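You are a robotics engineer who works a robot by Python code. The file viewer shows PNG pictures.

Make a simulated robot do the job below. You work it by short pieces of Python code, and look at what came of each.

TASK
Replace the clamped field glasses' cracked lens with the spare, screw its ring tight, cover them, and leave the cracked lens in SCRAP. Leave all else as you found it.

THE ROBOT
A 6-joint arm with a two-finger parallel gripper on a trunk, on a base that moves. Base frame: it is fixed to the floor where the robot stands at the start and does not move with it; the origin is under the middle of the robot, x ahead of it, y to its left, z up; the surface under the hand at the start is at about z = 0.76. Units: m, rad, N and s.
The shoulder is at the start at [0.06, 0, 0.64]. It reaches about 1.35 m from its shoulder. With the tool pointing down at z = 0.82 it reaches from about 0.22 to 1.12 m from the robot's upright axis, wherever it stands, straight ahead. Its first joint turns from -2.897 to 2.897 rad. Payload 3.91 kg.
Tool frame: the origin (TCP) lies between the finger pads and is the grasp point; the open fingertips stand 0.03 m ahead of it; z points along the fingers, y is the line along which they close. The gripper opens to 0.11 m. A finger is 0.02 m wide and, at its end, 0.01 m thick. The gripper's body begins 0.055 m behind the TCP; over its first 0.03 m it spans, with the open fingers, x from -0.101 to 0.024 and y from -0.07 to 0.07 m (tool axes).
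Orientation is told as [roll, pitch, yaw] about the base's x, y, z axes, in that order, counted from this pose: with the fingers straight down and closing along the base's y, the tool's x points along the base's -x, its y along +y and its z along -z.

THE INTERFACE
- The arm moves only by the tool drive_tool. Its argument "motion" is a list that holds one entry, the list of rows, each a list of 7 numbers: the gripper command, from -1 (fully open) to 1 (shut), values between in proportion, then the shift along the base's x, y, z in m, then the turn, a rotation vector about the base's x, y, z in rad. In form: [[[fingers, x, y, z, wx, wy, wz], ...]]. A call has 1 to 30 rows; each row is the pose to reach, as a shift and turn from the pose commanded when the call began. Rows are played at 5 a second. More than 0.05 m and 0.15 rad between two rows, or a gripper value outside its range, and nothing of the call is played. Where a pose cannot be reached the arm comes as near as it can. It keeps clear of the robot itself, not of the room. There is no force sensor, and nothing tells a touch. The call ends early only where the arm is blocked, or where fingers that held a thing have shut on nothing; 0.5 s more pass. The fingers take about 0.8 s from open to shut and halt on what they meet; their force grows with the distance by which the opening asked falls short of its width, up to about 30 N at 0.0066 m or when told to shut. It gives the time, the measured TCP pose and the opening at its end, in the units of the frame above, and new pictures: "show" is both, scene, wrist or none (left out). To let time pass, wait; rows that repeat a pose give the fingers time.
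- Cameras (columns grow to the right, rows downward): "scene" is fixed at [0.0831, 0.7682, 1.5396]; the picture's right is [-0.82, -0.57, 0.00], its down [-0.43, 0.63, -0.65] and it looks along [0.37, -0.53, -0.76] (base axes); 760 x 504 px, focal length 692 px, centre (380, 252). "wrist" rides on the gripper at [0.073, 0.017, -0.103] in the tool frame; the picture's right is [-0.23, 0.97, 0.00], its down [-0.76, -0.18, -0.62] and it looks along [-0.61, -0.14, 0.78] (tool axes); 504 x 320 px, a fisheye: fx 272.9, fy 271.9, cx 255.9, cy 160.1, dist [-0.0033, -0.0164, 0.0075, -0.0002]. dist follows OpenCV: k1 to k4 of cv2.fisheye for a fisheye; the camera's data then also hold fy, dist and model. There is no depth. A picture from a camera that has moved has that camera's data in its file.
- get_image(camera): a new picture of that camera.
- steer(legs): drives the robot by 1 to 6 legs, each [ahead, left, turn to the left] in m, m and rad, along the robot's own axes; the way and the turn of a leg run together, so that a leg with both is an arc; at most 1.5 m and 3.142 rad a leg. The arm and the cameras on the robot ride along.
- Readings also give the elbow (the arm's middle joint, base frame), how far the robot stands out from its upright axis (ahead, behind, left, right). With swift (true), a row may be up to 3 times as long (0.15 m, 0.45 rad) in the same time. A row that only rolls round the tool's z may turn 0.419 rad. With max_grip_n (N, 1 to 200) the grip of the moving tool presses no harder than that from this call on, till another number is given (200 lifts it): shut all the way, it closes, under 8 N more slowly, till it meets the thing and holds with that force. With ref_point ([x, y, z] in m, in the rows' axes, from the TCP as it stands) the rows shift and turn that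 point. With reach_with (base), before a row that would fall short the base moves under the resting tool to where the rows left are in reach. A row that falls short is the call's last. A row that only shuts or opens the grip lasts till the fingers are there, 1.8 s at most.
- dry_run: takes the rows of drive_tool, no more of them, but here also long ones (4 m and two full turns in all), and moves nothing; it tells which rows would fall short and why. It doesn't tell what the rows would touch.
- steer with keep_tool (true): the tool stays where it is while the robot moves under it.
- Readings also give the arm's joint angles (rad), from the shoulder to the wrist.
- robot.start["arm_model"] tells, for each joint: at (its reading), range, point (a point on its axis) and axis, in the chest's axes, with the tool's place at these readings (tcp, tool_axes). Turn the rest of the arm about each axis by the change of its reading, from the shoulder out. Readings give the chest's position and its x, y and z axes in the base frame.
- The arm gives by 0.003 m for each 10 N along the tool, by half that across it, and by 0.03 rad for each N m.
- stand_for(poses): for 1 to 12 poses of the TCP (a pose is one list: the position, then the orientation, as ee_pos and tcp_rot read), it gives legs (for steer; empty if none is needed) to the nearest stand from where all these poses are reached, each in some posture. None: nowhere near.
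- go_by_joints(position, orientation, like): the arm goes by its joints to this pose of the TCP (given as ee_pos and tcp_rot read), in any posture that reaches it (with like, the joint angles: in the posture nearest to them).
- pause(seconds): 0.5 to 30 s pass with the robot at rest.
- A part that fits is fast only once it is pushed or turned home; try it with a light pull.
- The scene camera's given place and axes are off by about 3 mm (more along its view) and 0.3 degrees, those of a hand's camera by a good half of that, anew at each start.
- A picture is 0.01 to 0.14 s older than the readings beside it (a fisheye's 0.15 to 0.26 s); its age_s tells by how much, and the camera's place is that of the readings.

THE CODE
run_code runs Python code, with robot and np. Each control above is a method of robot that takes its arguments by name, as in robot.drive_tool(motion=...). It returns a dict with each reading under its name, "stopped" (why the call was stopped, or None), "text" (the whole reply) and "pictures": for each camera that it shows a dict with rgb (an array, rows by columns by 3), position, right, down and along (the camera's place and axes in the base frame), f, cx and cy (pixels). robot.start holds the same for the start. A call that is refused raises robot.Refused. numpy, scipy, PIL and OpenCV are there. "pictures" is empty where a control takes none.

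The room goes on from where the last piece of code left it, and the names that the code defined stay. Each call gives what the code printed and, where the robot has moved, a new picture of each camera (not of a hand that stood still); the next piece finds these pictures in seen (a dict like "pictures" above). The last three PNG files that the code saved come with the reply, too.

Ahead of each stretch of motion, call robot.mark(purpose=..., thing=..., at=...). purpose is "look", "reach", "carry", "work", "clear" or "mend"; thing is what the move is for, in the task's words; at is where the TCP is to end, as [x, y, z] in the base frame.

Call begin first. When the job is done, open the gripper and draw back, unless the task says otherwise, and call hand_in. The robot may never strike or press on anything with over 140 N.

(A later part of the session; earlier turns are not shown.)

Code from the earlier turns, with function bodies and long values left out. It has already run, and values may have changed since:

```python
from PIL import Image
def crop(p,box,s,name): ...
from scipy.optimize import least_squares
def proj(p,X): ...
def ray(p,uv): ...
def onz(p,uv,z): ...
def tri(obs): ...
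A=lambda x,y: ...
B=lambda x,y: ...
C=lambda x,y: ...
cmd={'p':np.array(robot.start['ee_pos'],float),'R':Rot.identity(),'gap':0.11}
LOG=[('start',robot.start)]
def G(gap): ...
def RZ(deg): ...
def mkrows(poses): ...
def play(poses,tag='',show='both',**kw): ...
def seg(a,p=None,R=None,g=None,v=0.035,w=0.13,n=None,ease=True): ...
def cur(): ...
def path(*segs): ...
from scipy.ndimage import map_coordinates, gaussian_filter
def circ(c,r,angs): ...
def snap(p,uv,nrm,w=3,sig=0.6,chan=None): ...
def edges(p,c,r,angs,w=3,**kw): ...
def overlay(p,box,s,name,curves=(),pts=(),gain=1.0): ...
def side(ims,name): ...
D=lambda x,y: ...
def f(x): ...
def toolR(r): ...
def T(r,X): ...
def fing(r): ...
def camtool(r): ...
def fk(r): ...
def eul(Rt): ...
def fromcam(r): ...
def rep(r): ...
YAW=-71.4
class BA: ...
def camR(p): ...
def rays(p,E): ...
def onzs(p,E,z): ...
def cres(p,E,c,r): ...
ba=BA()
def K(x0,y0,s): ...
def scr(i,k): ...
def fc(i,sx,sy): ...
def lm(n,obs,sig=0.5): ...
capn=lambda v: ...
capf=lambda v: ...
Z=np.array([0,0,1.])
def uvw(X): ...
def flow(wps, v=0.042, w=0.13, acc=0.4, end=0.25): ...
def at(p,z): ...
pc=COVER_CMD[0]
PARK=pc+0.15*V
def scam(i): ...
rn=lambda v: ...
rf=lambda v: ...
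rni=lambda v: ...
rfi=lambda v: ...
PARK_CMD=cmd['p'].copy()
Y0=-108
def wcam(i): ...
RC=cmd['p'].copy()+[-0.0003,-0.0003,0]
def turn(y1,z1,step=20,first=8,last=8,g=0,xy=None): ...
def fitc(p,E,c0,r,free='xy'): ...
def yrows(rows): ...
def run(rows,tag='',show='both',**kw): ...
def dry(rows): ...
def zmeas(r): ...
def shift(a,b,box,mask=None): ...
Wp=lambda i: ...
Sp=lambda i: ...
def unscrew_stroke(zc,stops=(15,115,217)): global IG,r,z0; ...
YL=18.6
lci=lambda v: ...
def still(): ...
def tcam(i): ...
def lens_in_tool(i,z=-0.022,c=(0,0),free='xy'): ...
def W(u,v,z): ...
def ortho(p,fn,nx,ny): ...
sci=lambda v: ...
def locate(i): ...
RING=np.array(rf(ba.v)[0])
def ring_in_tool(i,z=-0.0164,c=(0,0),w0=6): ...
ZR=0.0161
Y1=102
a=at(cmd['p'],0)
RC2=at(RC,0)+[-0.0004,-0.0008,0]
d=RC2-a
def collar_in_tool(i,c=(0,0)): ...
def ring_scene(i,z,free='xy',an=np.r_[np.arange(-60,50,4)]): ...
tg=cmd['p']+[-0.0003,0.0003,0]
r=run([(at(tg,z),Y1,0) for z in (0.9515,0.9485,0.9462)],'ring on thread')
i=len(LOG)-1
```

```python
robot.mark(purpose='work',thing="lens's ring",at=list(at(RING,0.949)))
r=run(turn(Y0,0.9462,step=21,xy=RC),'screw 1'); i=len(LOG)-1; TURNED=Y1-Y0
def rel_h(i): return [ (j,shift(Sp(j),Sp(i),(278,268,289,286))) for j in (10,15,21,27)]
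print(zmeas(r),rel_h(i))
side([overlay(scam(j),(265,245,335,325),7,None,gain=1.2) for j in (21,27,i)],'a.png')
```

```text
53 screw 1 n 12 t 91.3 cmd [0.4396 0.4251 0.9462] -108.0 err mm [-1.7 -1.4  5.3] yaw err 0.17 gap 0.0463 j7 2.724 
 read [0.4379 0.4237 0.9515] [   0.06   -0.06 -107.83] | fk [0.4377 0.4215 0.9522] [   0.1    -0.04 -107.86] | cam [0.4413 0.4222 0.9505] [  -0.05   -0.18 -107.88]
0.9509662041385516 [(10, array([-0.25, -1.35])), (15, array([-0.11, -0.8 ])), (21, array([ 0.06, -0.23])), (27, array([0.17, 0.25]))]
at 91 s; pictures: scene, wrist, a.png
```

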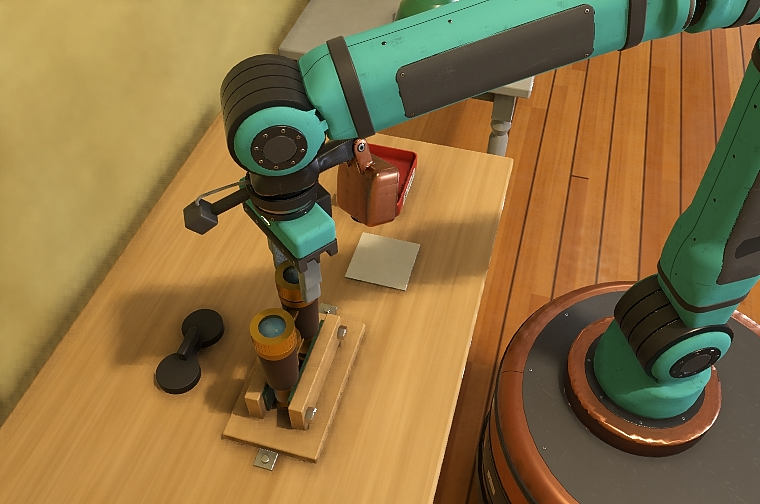

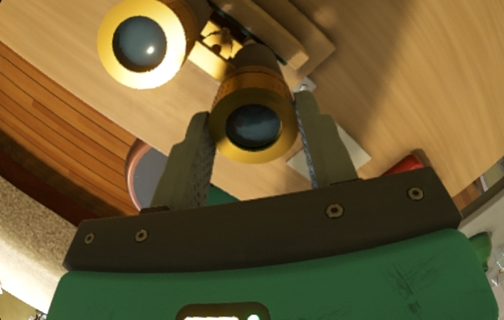

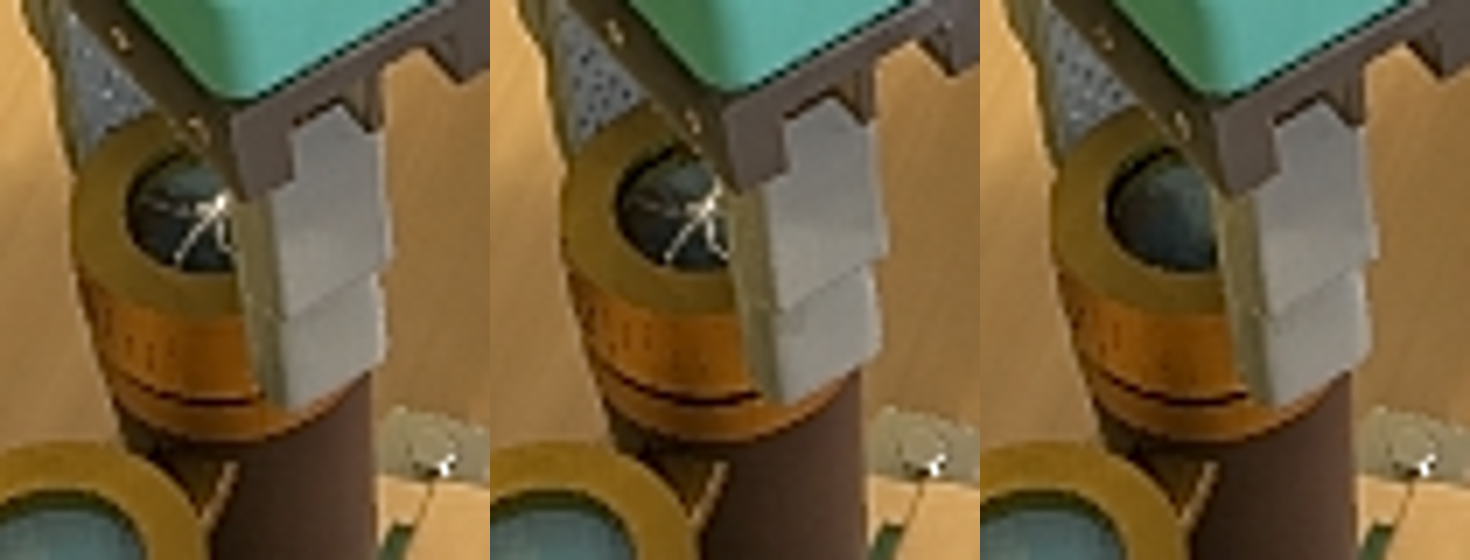

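```python
def yawerr(r): return np.mean([(x-r['cmd']['yaw']+180)%360-180 for x in (np.degrees(r['tcp_rot'][2]),eul(fk(r)[1])[2],eul(fromcam(r)[1])[2])])
def rewind(zc,y=217):
    run([(at(RC,zc),cmd['yaw'],0.058)],'ease open')
    run(turn(y,zc,step=23,first=10,last=10,g=0.058),'wind back')
    r=run([(at(RC,zc),y,0)],'grip ring'); assert 0.044<r['finger_gap']<0.048
robot.mark(purpose='work',thing="lens's ring",at=list(at(RING,0.949)))
for zc in (0.9485,0.9476):
    rewind(zc)
    r=run(turn(Y0,zc-0.0013,step=23),'screw'); i=len(LOG)-1; TURNED+=325
    print(TURNED,zmeas(r),yawerr(r),rel_h(i))
    if r['stopped'] or yawerr(r)>0.9: break
side([overlay(scam(j),(265,245,335,325),7,None,gain=1.2) for j in (10,15,i)],'a.png')
```

```text
54 ease open n 1 t 92.0 cmd [0.4396 0.4251 0.9485] -108.0 err mm [-1.4 -1.   2.6] yaw err 0.11 gap 0.0583 j7 2.726 
 read [0.4382 0.4241 0.9511] [  -0.06   -0.11 -107.89] | fk [0.438  0.4217 0.9517] [   0.06   -0.12 -107.98] | cam [0.4406 0.4235 0.951 ] [  -0.08   -0.23 -107.98]
55 wind back n 16 t 95.9 cmd [0.4396 0.4251 0.9485] 217.0 err mm [-1.9 -2.5  0.6] yaw err 0.1 gap 0.0583 j7 -2.946 
 read [0.4377 0.4226 0.9491] [   0.06    0.   -142.9 ] | fk [0.437  0.4225 0.9517] [   0.07    0.21 -142.88] | cam [0.4391 0.4235 0.9508] [   0.03    0.03 -143.03]
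56 grip ring n 1 t 96.8 cmd [0.4396 0.4251 0.9485] 217 err mm [-1.9 -2.8  0.7] yaw err -0.01 gap 0.046 j7 -2.944 
 read [0.4377 0.4223 0.9492] [   0.06   -0.06 -143.01] | fk [0.4367 0.422  0.9518] [   0.08    0.11 -143.  ] | cam [0.4391 0.4234 0.951 ] [  -0.     -0.05 -143.09]
57 screw n 16 t 100.7 cmd [0.4396 0.4251 0.9472] -108.0 err mm [-0.4 -1.6  1.5] yaw err 0.05 gap 0.046 j7 2.728 
 read [0.4392 0.4235 0.9487] [   0.     -0.06 -107.95] | fk [0.4368 0.4222 0.9498] [   0.09   -0.05 -107.98] | cam [0.4396 0.4242 0.9505] [  -0.04   -0.03 -108.04]
535 0.9492573856435037 0.01109826629010513 [(10, array([-0.24, -0.88])), (15, array([-0.09, -0.37])), (21, array([0.06, 0.2 ])), (27, array([0.18, 0.66]))]
58 ease open n 1 t 101.4 cmd [0.4396 0.4251 0.9476] -108.0 err mm [-0.3 -1.6  1.5] yaw err -0.0 gap 0.0579 j7 2.73 
 read [0.4393 0.4235 0.9491] [   0.     -0.17 -108.  ] | fk [0.438  0.4234 0.9506] [   0.08   -0.07 -108.09] | cam [0.4393 0.4246 0.9495] [   0.01   -0.17 -108.16]
59 wind back n 16 t 105.2 cmd [0.4396 0.4251 0.9476] 217.0 err mm [-0.4 -1.6  2.4] yaw err -0.12 gap 0.0579 j7 -2.944 
 read [0.4392 0.4235 0.95  ] [  -0.17    0.   -143.12] | fk [0.4373 0.4222 0.9518] [  -0.16    0.17 -143.16] | cam [0.4382 0.4234 0.9516] [  -0.32    0.03 -143.14]
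60 grip ring n 1 t 106.1 cmd [0.4396 0.4251 0.9476] 217 err mm [-0.2 -1.4  2.5] yaw err -0.07 gap 0.0465 j7 -2.946 
 read [0.4394 0.4237 0.9501] [  -0.17    0.   -143.07] | fk [0.4375 0.4223 0.9517] [  -0.16    0.16 -143.05] | cam [0.4384 0.4235 0.9517] [  -0.32    0.01 -143.06]
61 screw n 16 t 110.0 cmd [0.4396 0.4251 0.9463] -108.0 err mm [-1.1 -1.6  2.8] yaw err -0.0 gap 0.0465 j7 2.724 
 read [0.4385 0.4235 0.9491] [  -0.11    0.06 -108.  ] | fk [0.4372 0.422  0.9509] [  -0.15    0.06 -107.97] | cam [0.4393 0.4223 0.9501] [  -0.33    0.01 -108.08]
860 0.9496077073036048 -0.018161382827808364 [(10, array([-0.12, -0.38])), (15, array([0.02, 0.16])), (21, array([0.15, 0.66])), (27, array([0.25, 1.1 ]))]
at 110 s; pictures: scene, wrist, a.png
```

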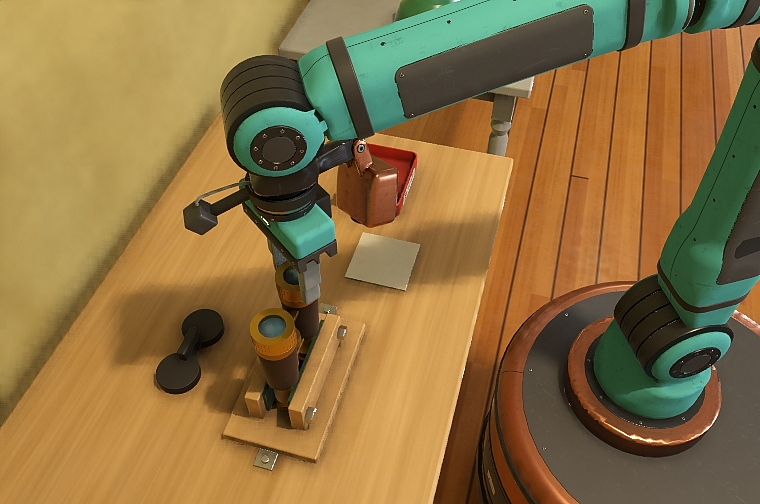

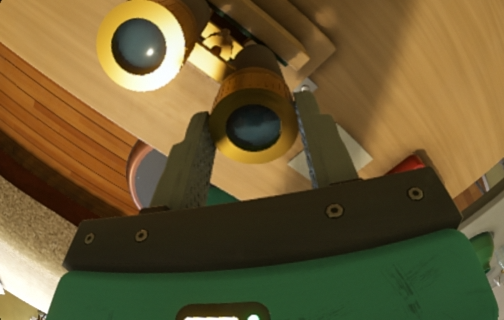

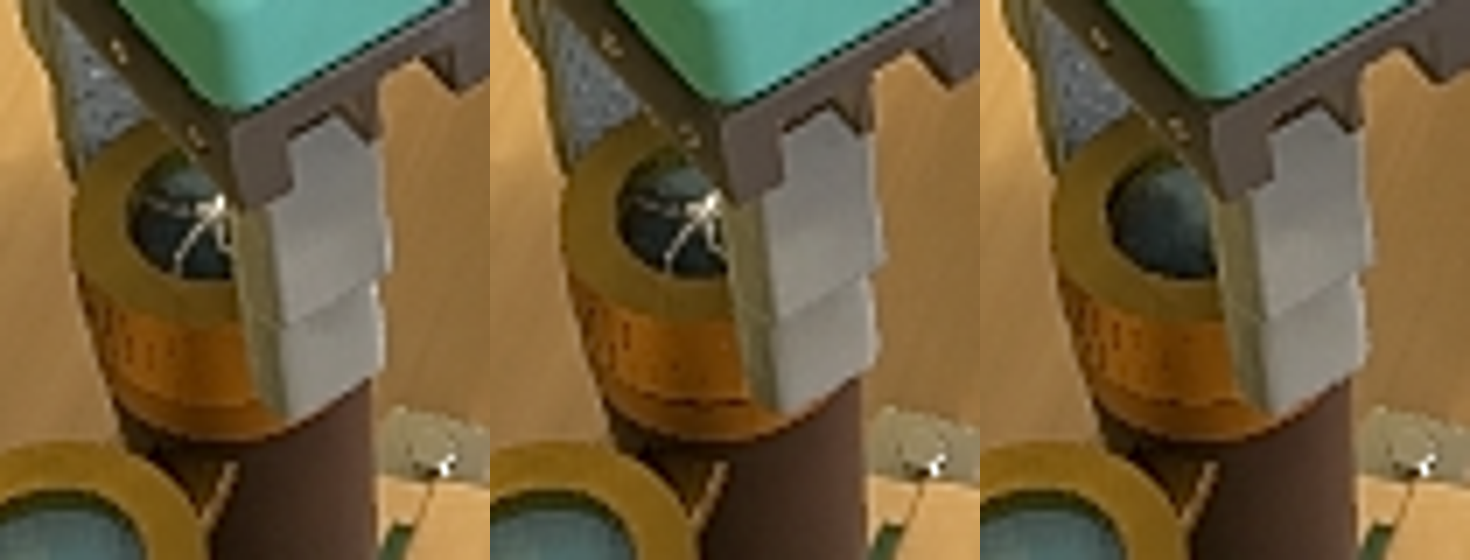

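```python
robot.mark(purpose='work',thing="lens's ring",at=list(at(RING,0.9485)))
rewind(0.9468)
r=run(turn(17,0.9456,step=23,last=6),'screw last'); print(TURNED+200,yawerr(r))
for k in range(8):
    y=cmd['yaw']; r=run([(cmd['p'],y-7,0),(cmd['p'],y-14,0)],'tighten'); print(TURNED+217-cmd['yaw'],'lag',yawerr(r))
    if r['stopped'] or yawerr(r)>0.8: break
i=len(LOG)-1
side([overlay(scam(j),(265,245,335,325),7,None,gain=1.2) for j in (5,i-1,i)],'a.png')
side([overlay(Wp(j),(200,55,310,170),5,None,gain=1.2) for j in (64,i-1,i)],'b.png')
```

```text
62 ease open n 1 t 110.5 cmd [0.4396 0.4251 0.9468] -108.0 err mm [-0.3 -1.9  0.9] yaw err -0.23 gap 0.0583 j7 2.728 
 read [0.4393 0.4232 0.9477] [  -0.34   -0.06 -108.23] | fk [0.4381 0.4224 0.9484] [  -0.22   -0.06 -108.22] | cam [0.4406 0.4233 0.9489] [  -0.41   -0.09 -108.3 ]
63 wind back n 16 t 114.4 cmd [0.4396 0.4251 0.9468] 217.0 err mm [-0.8 -2.3  0.1] yaw err 0.22 gap 0.0583 j7 -2.95 
 read [0.4388 0.4228 0.9469] [  -0.23    0.17 -142.78] | fk [0.4362 0.4213 0.9502] [  -0.21    0.16 -142.83] | cam [0.4392 0.4232 0.949 ] [  -0.32    0.11 -142.76]
64 grip ring n 1 t 115.3 cmd [0.4396 0.4251 0.9468] 217 err mm [-0.9 -2.2 -0.1] yaw err 0.22 gap 0.0458 j7 -2.95 
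 read [0.4387 0.4229 0.9467] [  -0.23    0.06 -142.78] | fk [0.4367 0.4215 0.9491] [  -0.14    0.06 -142.82] | cam [0.4391 0.4232 0.9489] [  -0.28    0.04 -142.74]
65 screw last n 11 t 118.1 cmd [0.4396 0.4251 0.9456] 17.0 err mm [-0.4 -2.1  2. ] yaw err 0.25 gap 0.0458 j7 0.545 
 read [0.4392 0.423  0.9476] [-0.17 -0.11 17.25] | fk [0.4385 0.4225 0.9488] [-0.19 -0.18 17.13] | cam [0.4407 0.4237 0.9476] [-0.3  -0.05 17.22]
1060 0.1981841354557048
66 tighten n 2 t 119.1 cmd [0.4396 0.4251 0.9456] 3.0 err mm [-0.3 -2.3  1.9] yaw err 0.04 gap 0.0458 j7 0.791 
 read [0.4393 0.4228 0.9475] [-0.29 -0.06  3.04] | fk [0.4383 0.4224 0.9494] [-0.14 -0.23  3.04] | cam [0.4405 0.4227 0.9484] [-0.29  0.04  2.98]
1074.0 lag 0.01921344363336175
67 tighten n 2 t 120.1 cmd [0.4396 0.4251 0.9456] -11.0 err mm [ 0.  -1.   1.4] yaw err 0.8 gap 0.0461 j7 1.023 
 read [0.4396 0.4241 0.947 ] [ -0.29   0.   -10.2 ] | fk [0.4368 0.4233 0.9486] [ -0.19  -0.07 -10.16] | cam [0.4391 0.4242 0.9485] [ -0.35  -0.01 -10.15]
1088.0 lag 0.8325238206165579
at 120 s; pictures: scene, wrist, a.png, b.png
```

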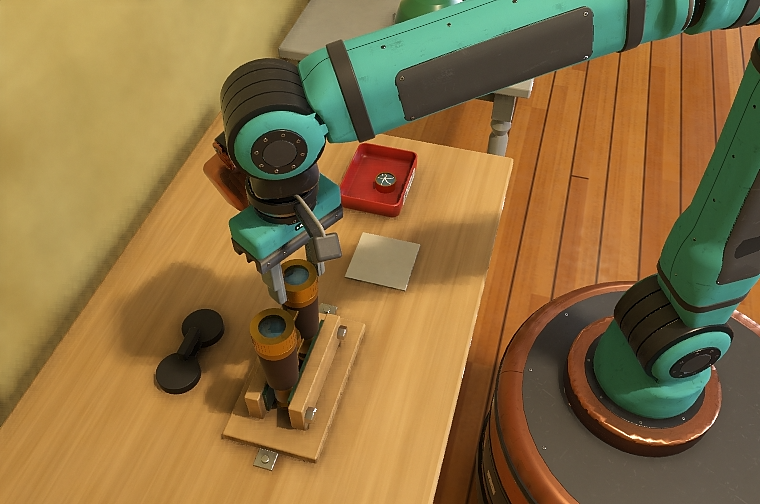

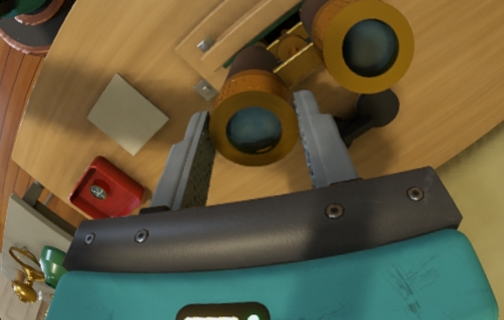

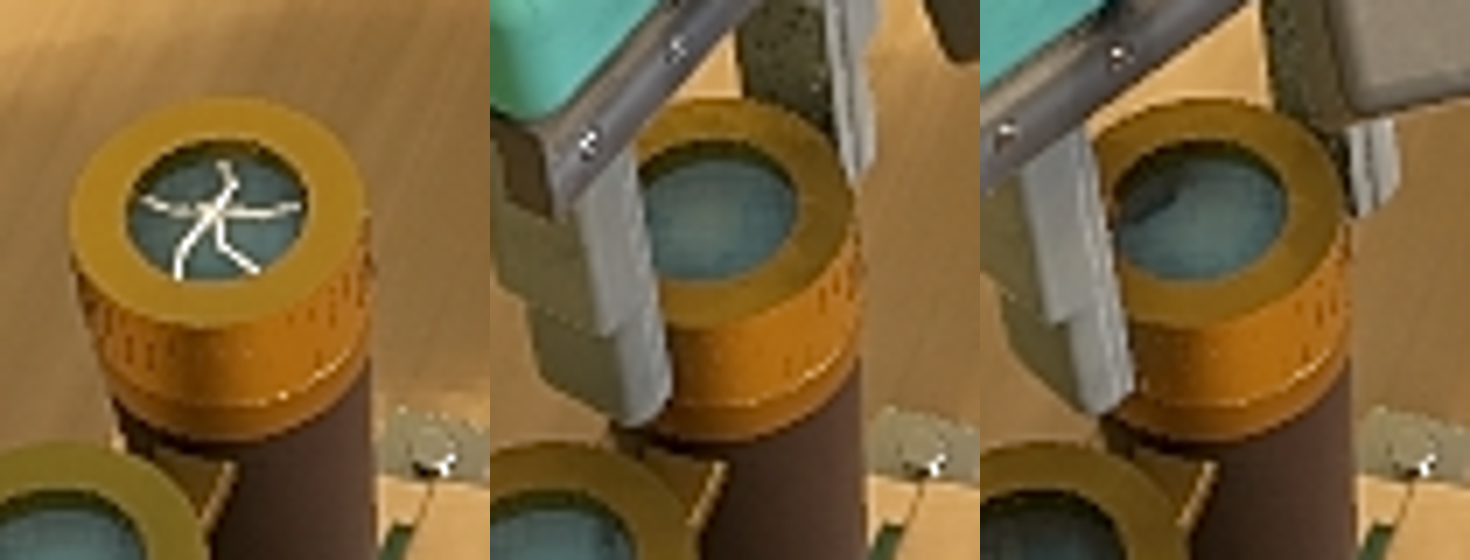

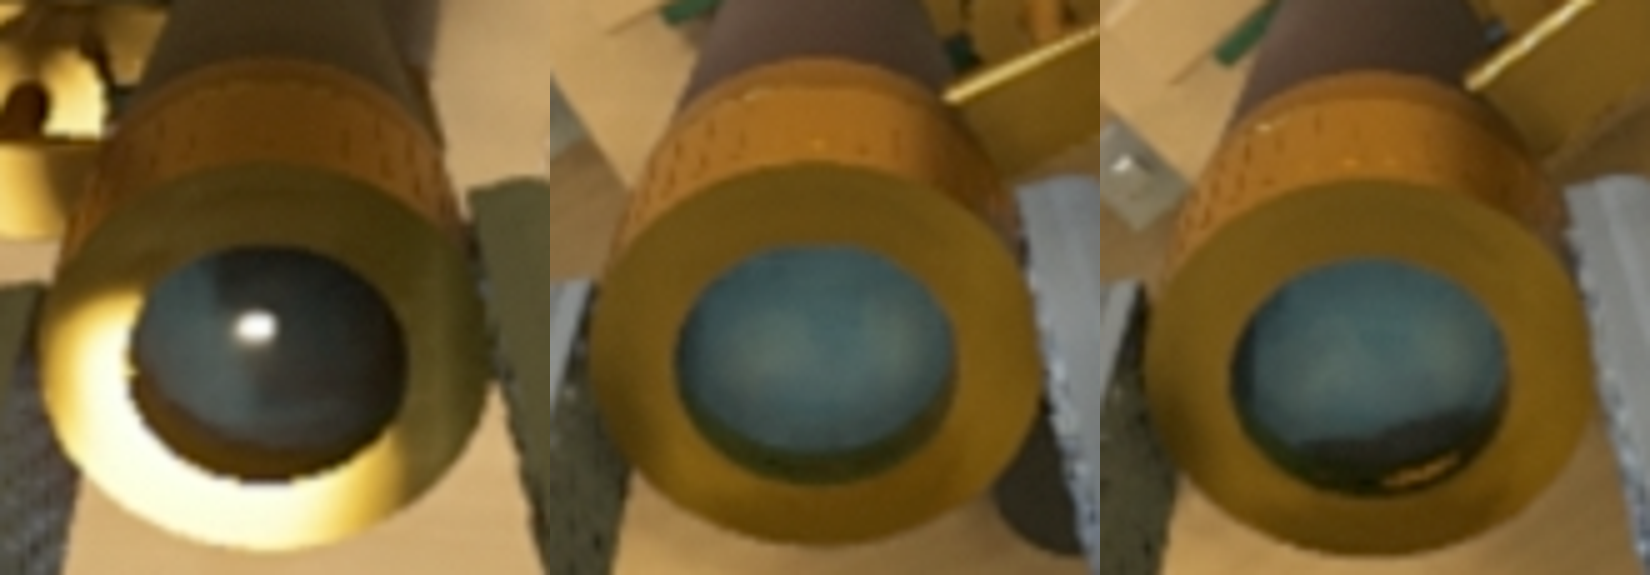

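```python
y=cmd['yaw']; r=run([(cmd['p'],y-5,0),(cmd['p'],y-10,0),(cmd['p'],y-15,0)],'tighten'); print(TURNED+217-cmd['yaw'],'lag',yawerr(r)); i=len(LOG)-1
def unwrap(p,a0,a1):
    im=np.asarray(ortho(p,lambda x,y:np.hstack([RING[0]+0.0237*np.cos(np.radians(a0+(a1-a0)*x)),RING[1]+0.0237*np.sin(np.radians(a0+(a1-a0)*x)),0.936-0.027*y]),1200,170)).astype(float)[...,0]
    return np.clip(128+(im/gaussian_filter(im,25)-1)*700,0,255)
Image.fromarray(np.vstack([unwrap(scam(j),100,210) for j in (65,66,67,i)]).astype(np.uint8)).save('a.png')
side([overlay(scam(j),(285,270,325,312),13,None,gain=1.2) for j in (66,67,i)],'b.png')
```

```text
68 tighten n 3 t 121.3 cmd [0.4396 0.4251 0.9456] -26.0 err mm [-0.1 -0.9  1.3] yaw err 0.85 gap 0.0463 j7 1.285 
 read [0.4395 0.4242 0.9469] [ -0.29  -0.11 -25.15] | fk [0.4365 0.423  0.9491] [ -0.01  -0.16 -25.17] | cam [0.4384 0.4246 0.9485] [ -0.25  -0.09 -25.18]
1103.0 lag 0.8322013367628264
at 121 s; pictures: scene, wrist, a.png, b.png
```

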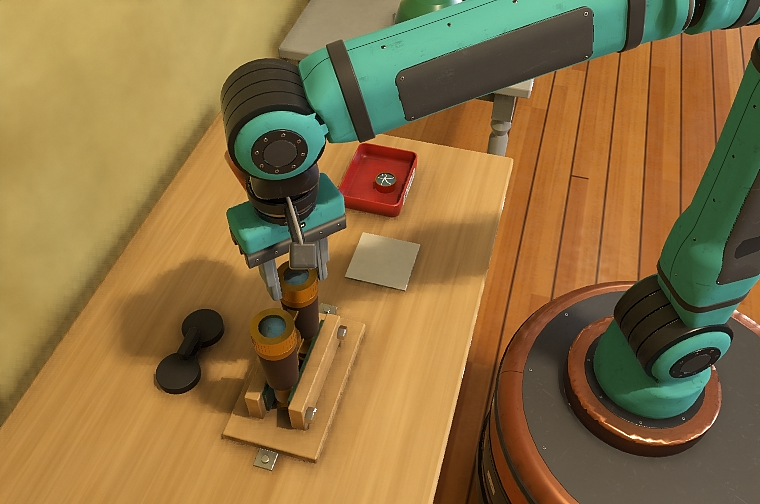

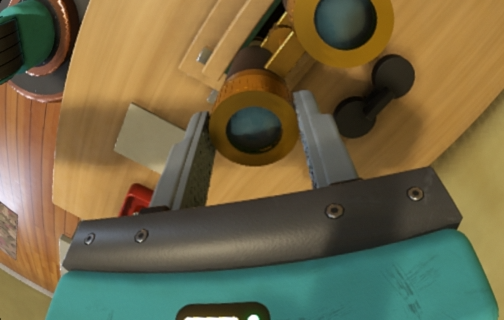

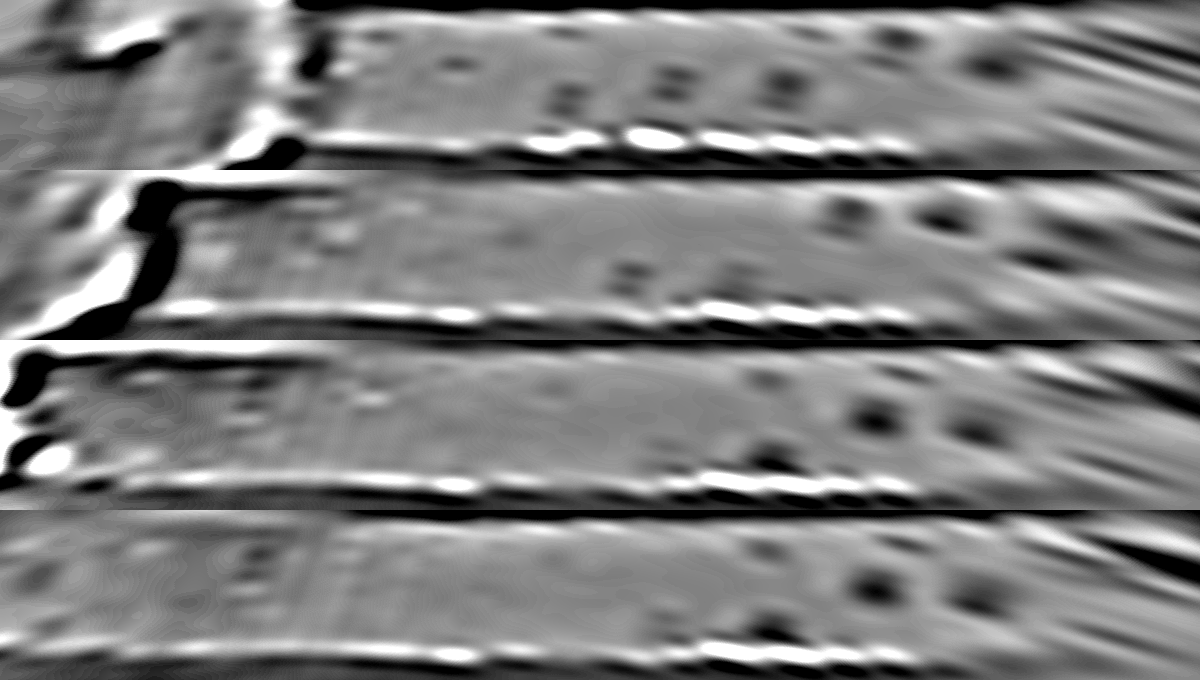

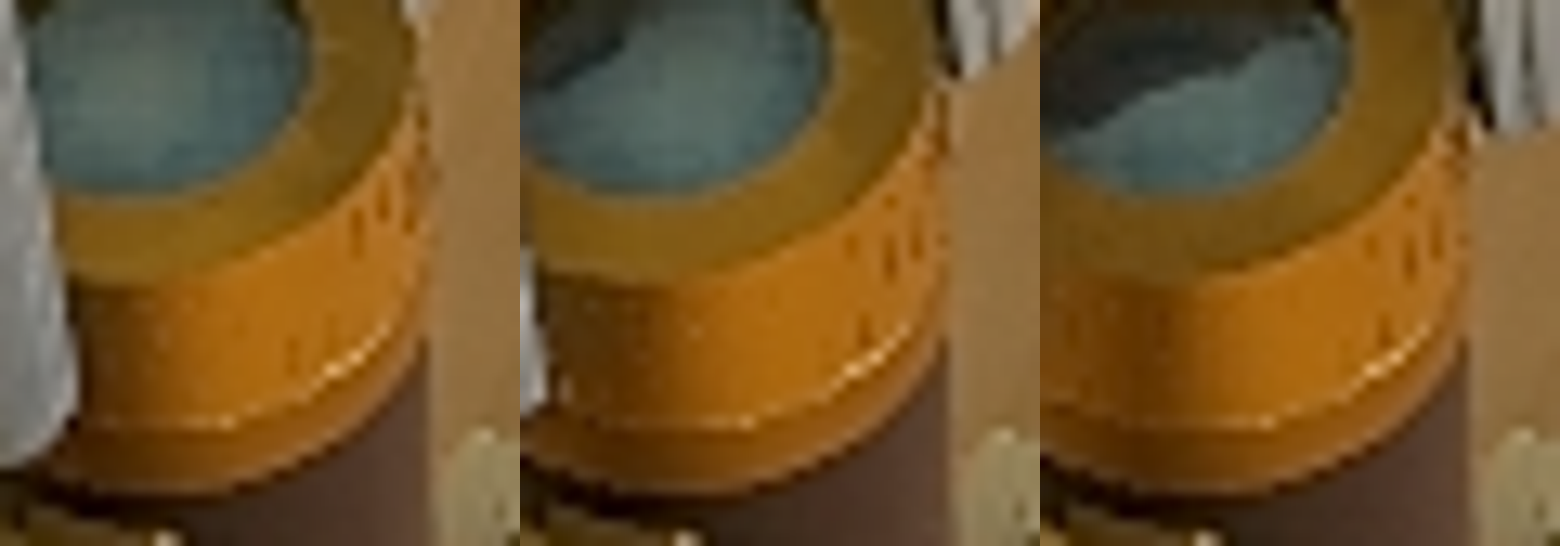

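```python
z0=zmeas(r); r=run([(at(RC,0.9505),cmd['yaw'],0)],'light pull'); print(z0,zmeas(r)); assert zmeas(r)<z0+0.002
robot.mark(purpose='clear',thing="lens's ring",at=list(at(RING,0.98)))
r=run([(cmd['p'],cmd['yaw'],0.06)],'ring released')
y=cmd['yaw']; a=at(cmd['p'],0); d=at(PARK_CMD,0)-a
robot.mark(purpose='reach',thing='cover of the field glasses',at=list(at(PARK,0.807)))
r=run(flow([(at(a,0.975),y,0.06),(at(a+0.2*d,0.992),y-12,0.055),(at(a+0.6*d,0.98),y-28,0.045),(at(a+0.95*d,0.91),YAW+3,0.034),(at(a+d,0.865),YAW,0.03),(at(a+d,0.826),YAW,0.03)],w=0.14),'above cover'); i=len(LOG)-1
print('ring z',ring_scene(i,0.934,'z'),ring_scene(5,0.934,'z'))
def cap_in_tool(i,z,c=(0.036,0)):
    p=tcam(i); x=np.array([*c,z,0.0273])
    for w in (8,3):
        E=edges(p,x[:3],0.0273,np.r_[np.arange(-140,-30,4),np.arange(50,130,4)],w=w,chan=[1,0.3,-1]); x,e=fitc(p,E,x[:3],0.0273,'xy')
    return x,e
print(cap_in_tool(i,0.7733-zmeas(r)),cap_in_tool(6,-0.0355),cap_in_tool(3,-0.0355))
side([overlay(scam(j),(240,250,330,370),7,None,gain=1.2) for j in (5,i)],'a.png')
```

```text
69 light pull n 1 t 121.7 cmd [0.4396 0.4251 0.9505] -26.0 err mm [-0.2 -0.9 -3.5] yaw err 0.68 gap 0.0463 j7 1.286 
 read [0.4394 0.4242 0.947 ] [ -0.34  -0.06 -25.32] | fk [0.4368 0.4231 0.9487] [ -0.15  -0.12 -25.23] | cam [0.44   0.4247 0.9487] [ -0.41  -0.02 -25.39]
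0.9477439952372319 0.9476997715633065
70 ring released n 1 t 122.4 cmd [0.4396 0.4251 0.9505] -26.0 err mm [-1.6 -1.1  1.4] yaw err 0.22 gap 0.0603 j7 1.297 
 read [0.438  0.424  0.9519] [ -0.34  -0.06 -25.78] | fk [0.4359 0.4225 0.9545] [ -0.19  -0.12 -25.86] | cam [0.4393 0.4232 0.9536] [ -0.42  -0.1  -25.8 ]
71 above cover n 11 t 125.1 cmd [0.5704 0.5067 0.826 ] -71.4 err mm [ 2.1 -1.5  0.6] yaw err 0.12 gap 0.0309 j7 2.026 
 read [0.5725 0.5052 0.8266] [ -0.11  -0.17 -71.28] | fk [0.5687 0.5052 0.8294] [  0.1   -0.06 -71.23] | cam [0.5717 0.5062 0.8288] [ -0.18   0.03 -71.22]
ring z (array([0.4387, 0.4238, 0.9339, 0.0145]), 0.12) (array([0.4387, 0.4238, 0.9339, 0.0145]), 0.18)
(array([ 0.0361,  0.0009, -0.0545,  0.0273]), 1.16) (array([ 0.036 , -0.    , -0.0355,  0.0273]), 0.39) (array([ 0.036 ,  0.0001, -0.0355,  0.0273]), 0.18)
at 125 s; pictures: scene, wrist, a.png
```

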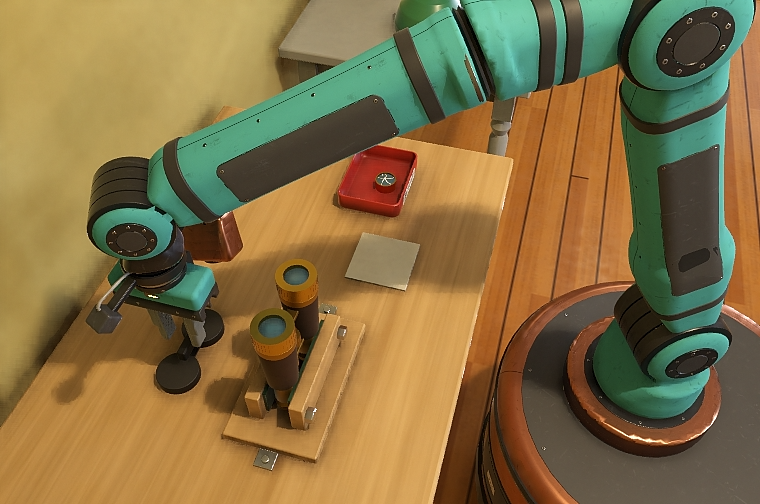

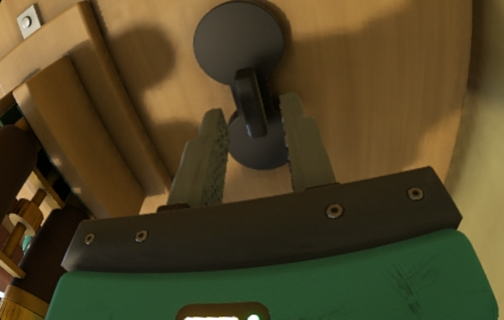

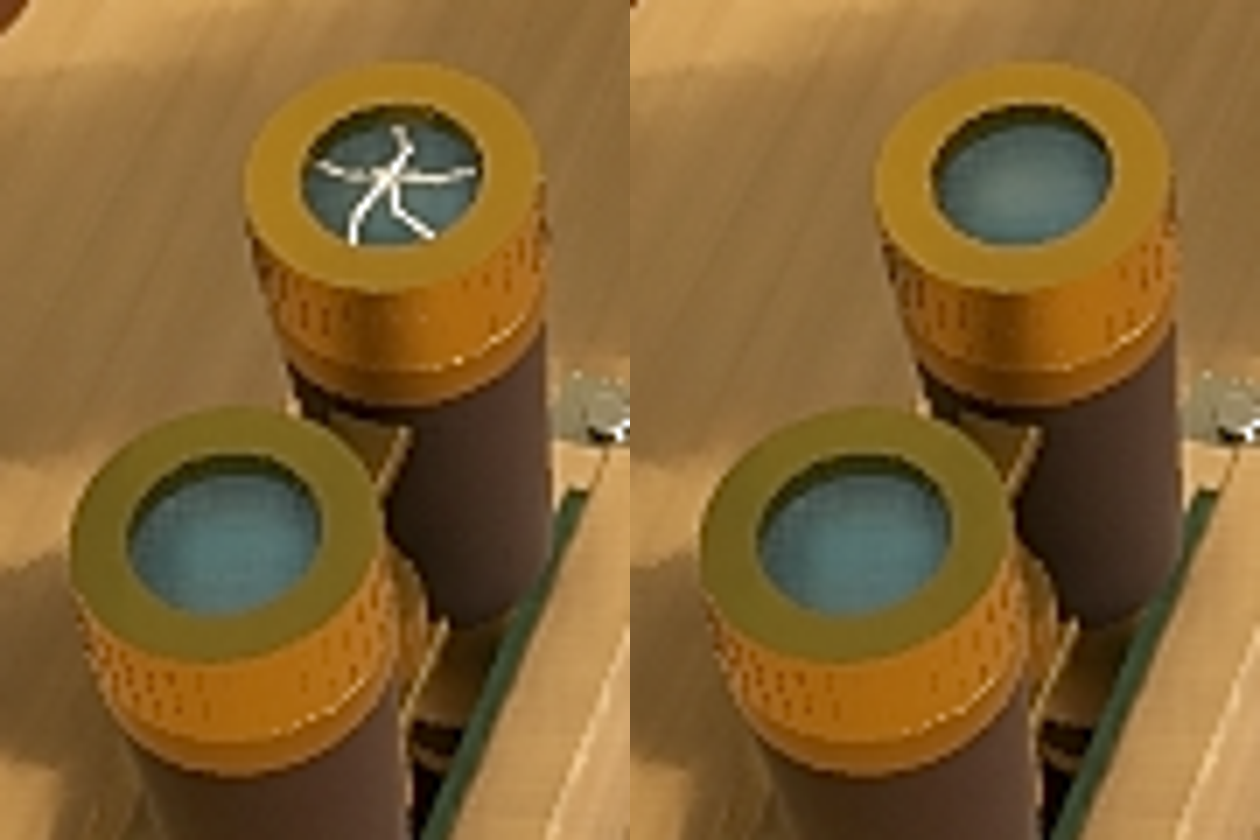

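```python
tg=cmd['p']+toolR(r)@np.array([0.0,-0.0009,0])
r=run([(at(tg,z),YAW,0.026) for z in (0.816,0.809,0.8063)],'at cover'); i=len(LOG)-1
x,e=cap_in_tool(i,0.7733-zmeas(r)); print(zmeas(r),x,e); assert abs(x[0]-0.036)<0.004 and abs(x[1])<0.003
r=run([(cmd['p'],YAW,0)],'grip cover',max_grip_n=200); i=len(LOG)-1; ZC=0.7733-zmeas(r); ICV=i; print(ZC,cap_in_tool(i,ZC)); assert 0.009<r['finger_gap']<0.013
a=at(cmd['p'],0); d=at(pc,0)-a
robot.mark(purpose='carry',thing='cover of the field glasses',at=[0.4274,0.4577,0.971])
r=run(flow([(at(a,0.84),YAW,0),(at(a+0.1*d,0.93),YAW,0),(at(a+0.5*d,1.003),YAW,0),(at(a+0.97*d,1.002),YAW,0),(at(a+d,0.982),YAW,0)]),'cover over barrels'); i=len(LOG)-1
print(zmeas(r),cap_in_tool(i,ZC))
def cap_scene(i,z,free='xy'):
    p=scam(i); x=np.r_[ba.v['cap'][:2],z,0.0273]
    for w in (4,2):
        E=edges(p,x[:3],0.0273,np.arange(-25,60,3),w=w,chan=[1,0.3,-1]); E2=edges(p,x[:3]-Z*0.0113,0.0273,np.arange(75,185,3),w=w,chan=[1,0.3,-1])
        idx=['xyz'.index(k) for k in free]; x0=x.copy()
        def f(y): q=x0.copy();q[idx]=y; return np.r_[cres(p,E,q[:3],q[3]),cres(p,E2,q[:3]-Z*0.0113,q[3])]
        o=least_squares(f,x0[idx],x_scale=0.001,loss='soft_l1',f_scale=0.3); x[idx]=o.x
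    return x,np.std(o.fun).round(2)
print('now',cap_scene(i,zmeas(r)+ZC),'lifted',cap_scene(4,zmeas(LOG[4][1])-0.035),'seated',cap_scene(3,0.936))
side([overlay(Wp(j),(170,0,340,200),3.5,None,gain=1.3) for j in (3,i,4)],'b.png');side([overlay(scam(j),(235,245,330,370),6,None,gain=1.2) for j in (3,i,4)],'a.png')
```

```text
72 at cover n 3 t 126.2 cmd [0.5695 0.5065 0.8063] -71.4 err mm [-0.2 -1.4  0.7] yaw err 0.12 gap 0.0261 j7 2.026 
 read [0.5693 0.5051 0.807 ] [ -0.23  -0.17 -71.28] | fk [0.5676 0.5041 0.8094] [ -0.01  -0.1  -71.23] | cam [0.5701 0.5051 0.8078] [ -0.32  -0.12 -71.21]
0.8076448800658523 [ 0.0351 -0.0008 -0.0343  0.0273] 0.8
73 grip cover n 1 t 126.8 cmd [0.5695 0.5065 0.8063] -71.4 err mm [-0.1 -1.2  0.8] yaw err 0.24 gap 0.0112 j7 2.028 
 read [0.5694 0.5053 0.8071] [ -0.29  -0.17 -71.16] | fk [0.5673 0.5038 0.8094] [ -0.11  -0.15 -71.34] | cam [0.5702 0.5053 0.808 ] [ -0.39  -0.15 -71.21]
-0.03443575142448263 (array([ 0.0352, -0.    , -0.0344,  0.0273]), 0.66)
74 cover over barrels n 10 t 129.3 cmd [0.4282 0.4589 0.982 ] -71.4 err mm [-1.5 -1.9 -0.2] yaw err 0.12 gap 0.0112 j7 2.142 
 read [0.4267 0.457  0.9818] [ -0.29  -0.17 -71.28] | fk [0.4243 0.4564 0.9848] [ -0.11  -0.21 -71.32] | cam [0.4282 0.4575 0.9835] [ -0.31  -0.21 -71.23]
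0.9829284964055146 (array([ 0.0354,  0.    , -0.0344,  0.0273]), 0.23)
now (array([0.4146, 0.491 , 0.9485, 0.0273]), np.float64(0.15)) lifted (array([0.4154, 0.4925, 0.9797, 0.0273]), np.float64(0.19)) seated (array([0.4152, 0.492 , 0.936 , 0.0273]), np.float64(0.12))
at 129 s; pictures: scene, wrist, b.png, a.png
```

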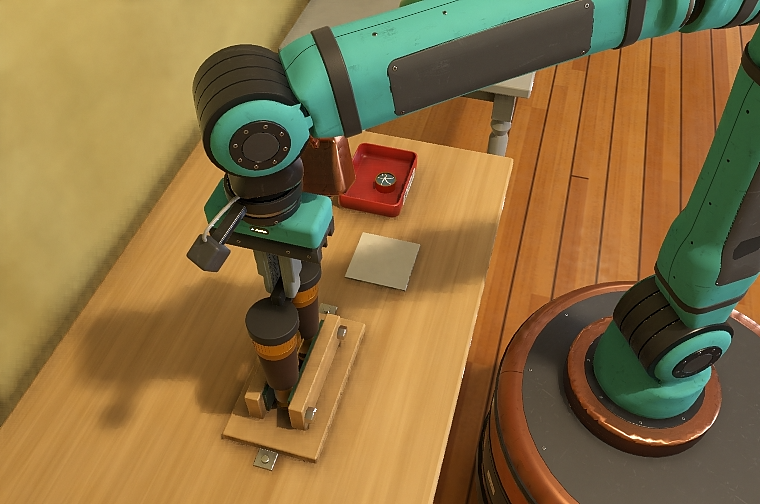

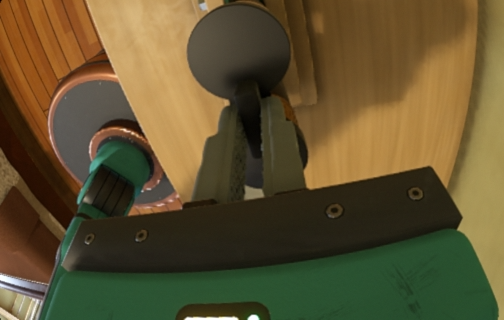

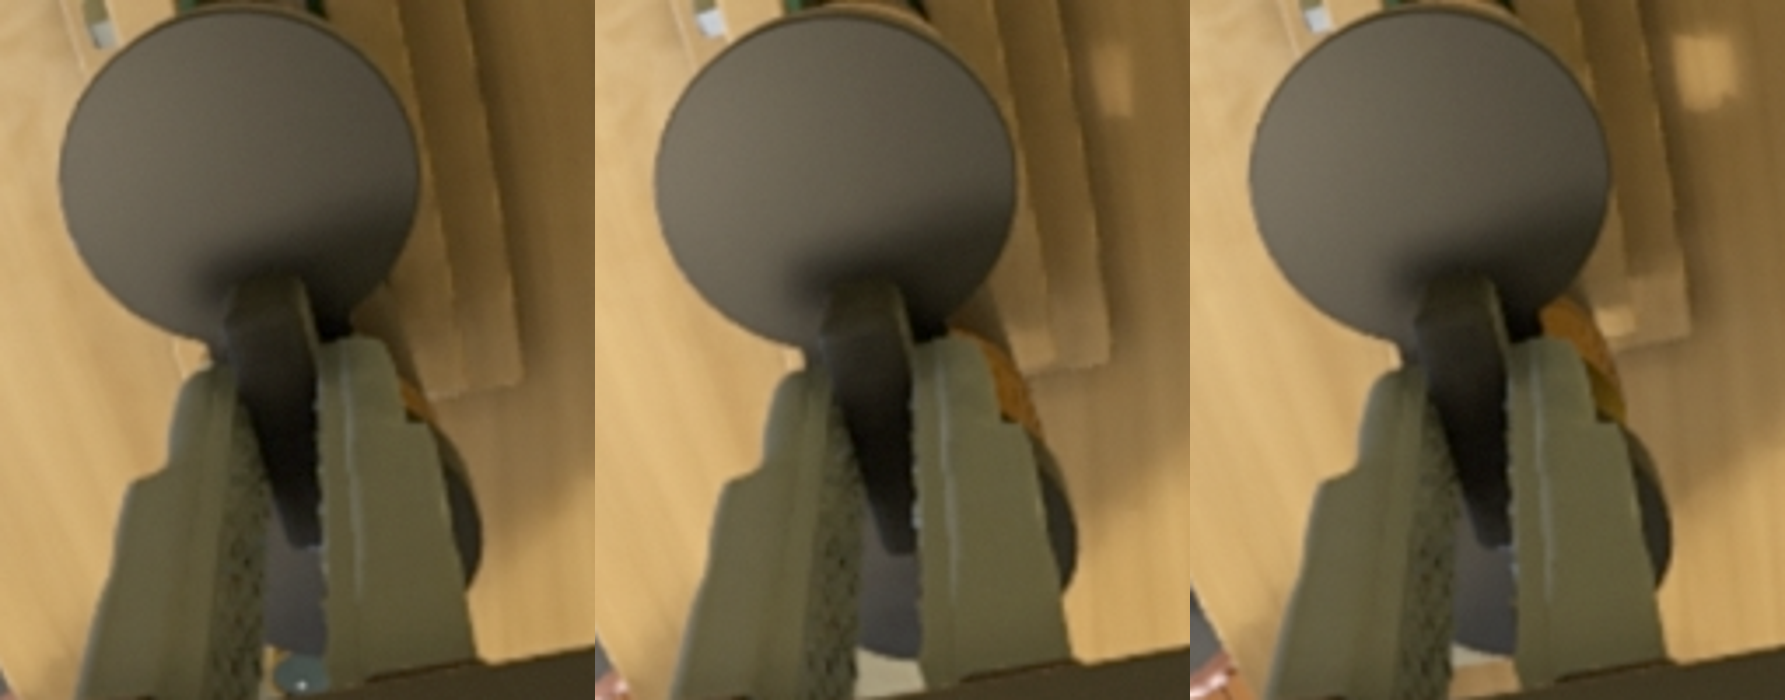

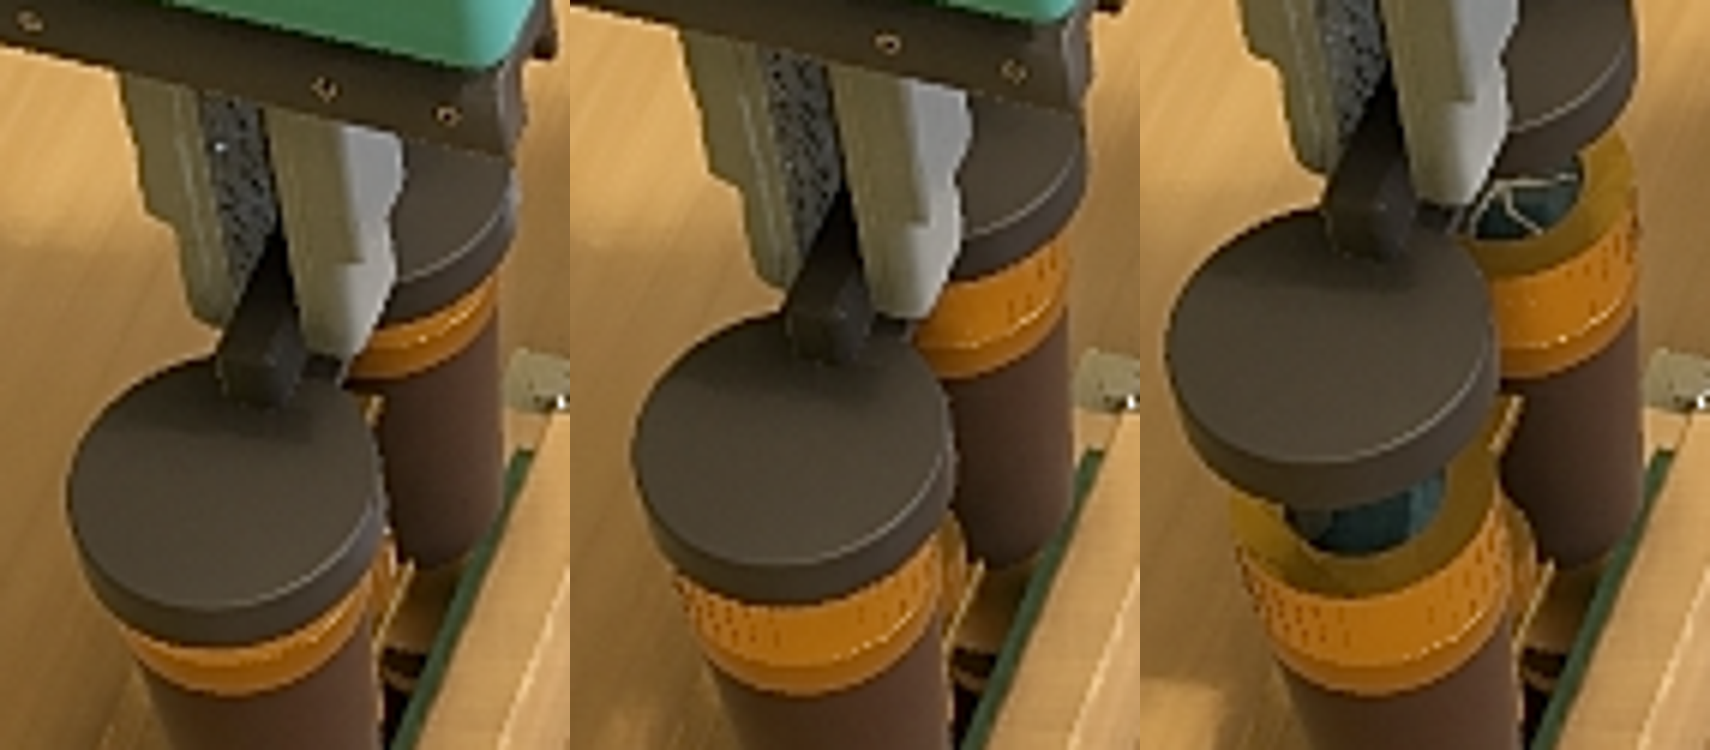

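```python
tg=cmd['p']+[0.0002,0.0008,0]
robot.mark(purpose='work',thing='cover of the field glasses',at=[0.4274,0.4577,0.9704])
r=run([(at(tg,z),YAW-0.15,0) for z in (0.978,0.973,0.969,0.9655)],'cover pressed'); i=len(LOG)-1
print(zmeas(r),cap_in_tool(i,ZC),'now',cap_scene(i,0.936),'seated',cap_scene(3,0.936),cap_scene(0,0.936))
side([overlay(scam(j),(235,245,330,370),7,None,gain=1.2) for j in (3,i)],'a.png')
```

```text
75 cover pressed n 4 t 130.5 cmd [0.4284 0.4597 0.9655] -71.6 err mm [-1.8 -1.5  4.5] yaw err 0.33 gap 0.0112 j7 2.142 
 read [0.4266 0.4582 0.97  ] [ -0.11  -0.11 -71.22] | fk [0.4247 0.4572 0.9725] [ -0.01  -0.22 -71.29] | cam [0.4276 0.4596 0.9706] [ -0.16  -0.28 -71.25]
0.9705902424129712 (array([ 0.0353, -0.    , -0.0344,  0.0273]), 0.18) now (array([0.415 , 0.4919, 0.936 , 0.0273]), np.float64(0.14)) seated (array([0.4152, 0.492 , 0.936 , 0.0273]), np.float64(0.12)) (array([0.4155, 0.4921, 0.936 , 0.0273]), np.float64(0.17))
at 131 s; pictures: scene, wrist, a.png
```

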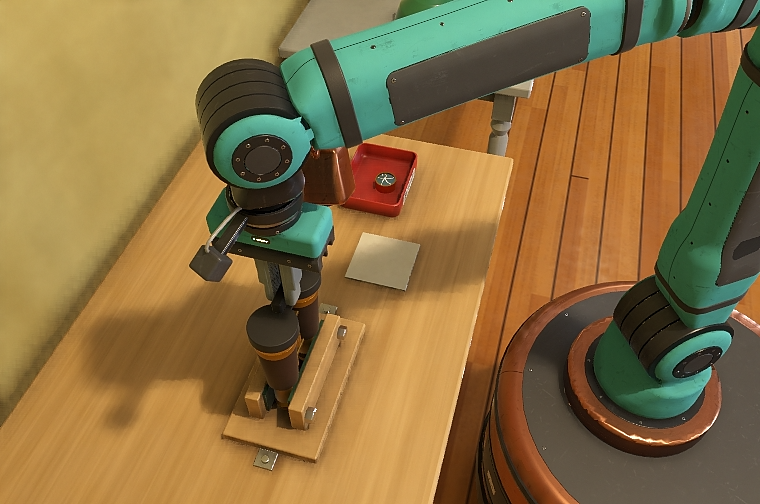

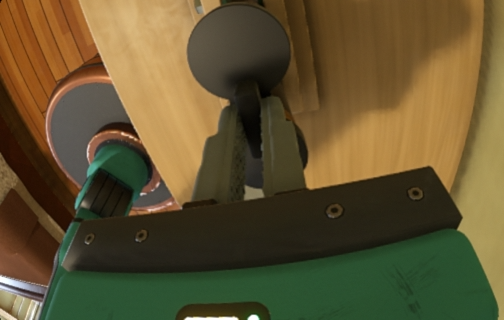

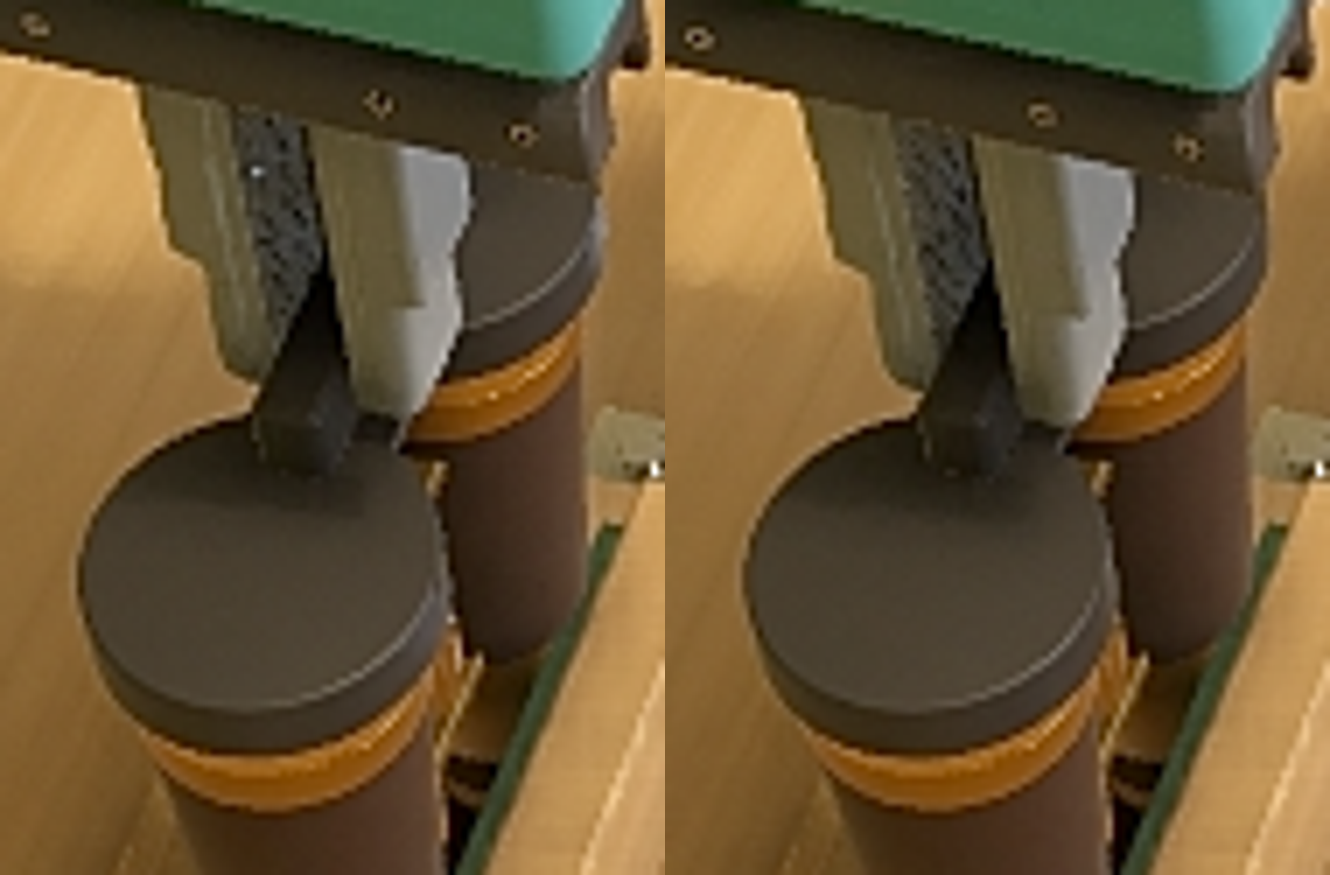

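```python
bx=(242,325,302,356)
print('moved at first grip',shift(Sp(2),Sp(3),bx),shift(Sp(1),Sp(2),bx))
r=run([(at(tg,0.962),cmd['yaw'],0)],'cover firm'); i=len(LOG)-1; print(zmeas(r),shift(Sp(75),Sp(i),bx),shift(Sp(2),Sp(i),bx))
r=run([(at(tg,z),cmd['yaw'],0) for z in (0.967,0.9705)],'cover light pull'); i=len(LOG)-1; print(zmeas(r),shift(Sp(75),Sp(i),bx),shift(Sp(2),Sp(i),bx),cap_in_tool(i,ZC))
side([overlay(scam(j),(235,245,330,370),6,None,gain=1.2) for j in (3,i-1,i)],'a.png')
```

```text
moved at first grip [0.22 0.02] [0.01 0.  ]
76 cover firm n 1 t 131.0 cmd [0.4284 0.4597 0.962 ] -71.6 err mm [-1.8 -1.5  8. ] yaw err 0.33 gap 0.0112 j7 2.142 
 read [0.4266 0.4582 0.97  ] [  0.    -0.11 -71.22] | fk [0.4264 0.456  0.9725] [  0.11  -0.16 -71.3 ] | cam [0.4276 0.4596 0.9706] [ -0.11  -0.27 -71.25]
0.9705840094608688 [0.   0.01] [0.32 0.08]
77 cover light pull n 2 t 132.0 cmd [0.4284 0.4597 0.9705] -71.6 err mm [-0.9 -2.7  2.2] yaw err 0.22 gap 0.0112 j7 2.14 
 read [0.4275 0.457  0.9727] [ -0.17  -0.11 -71.33] | fk [0.4265 0.455  0.9746] [ -0.02  -0.15 -71.33] | cam [0.4278 0.4579 0.9732] [ -0.31  -0.25 -71.22]
0.9730539879328886 [-0.15 -1.29] [ 0.24 -1.18] (array([ 0.0353, -0.    , -0.0344,  0.0273]), 0.18)
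at 132 s; pictures: scene, wrist, a.png
```

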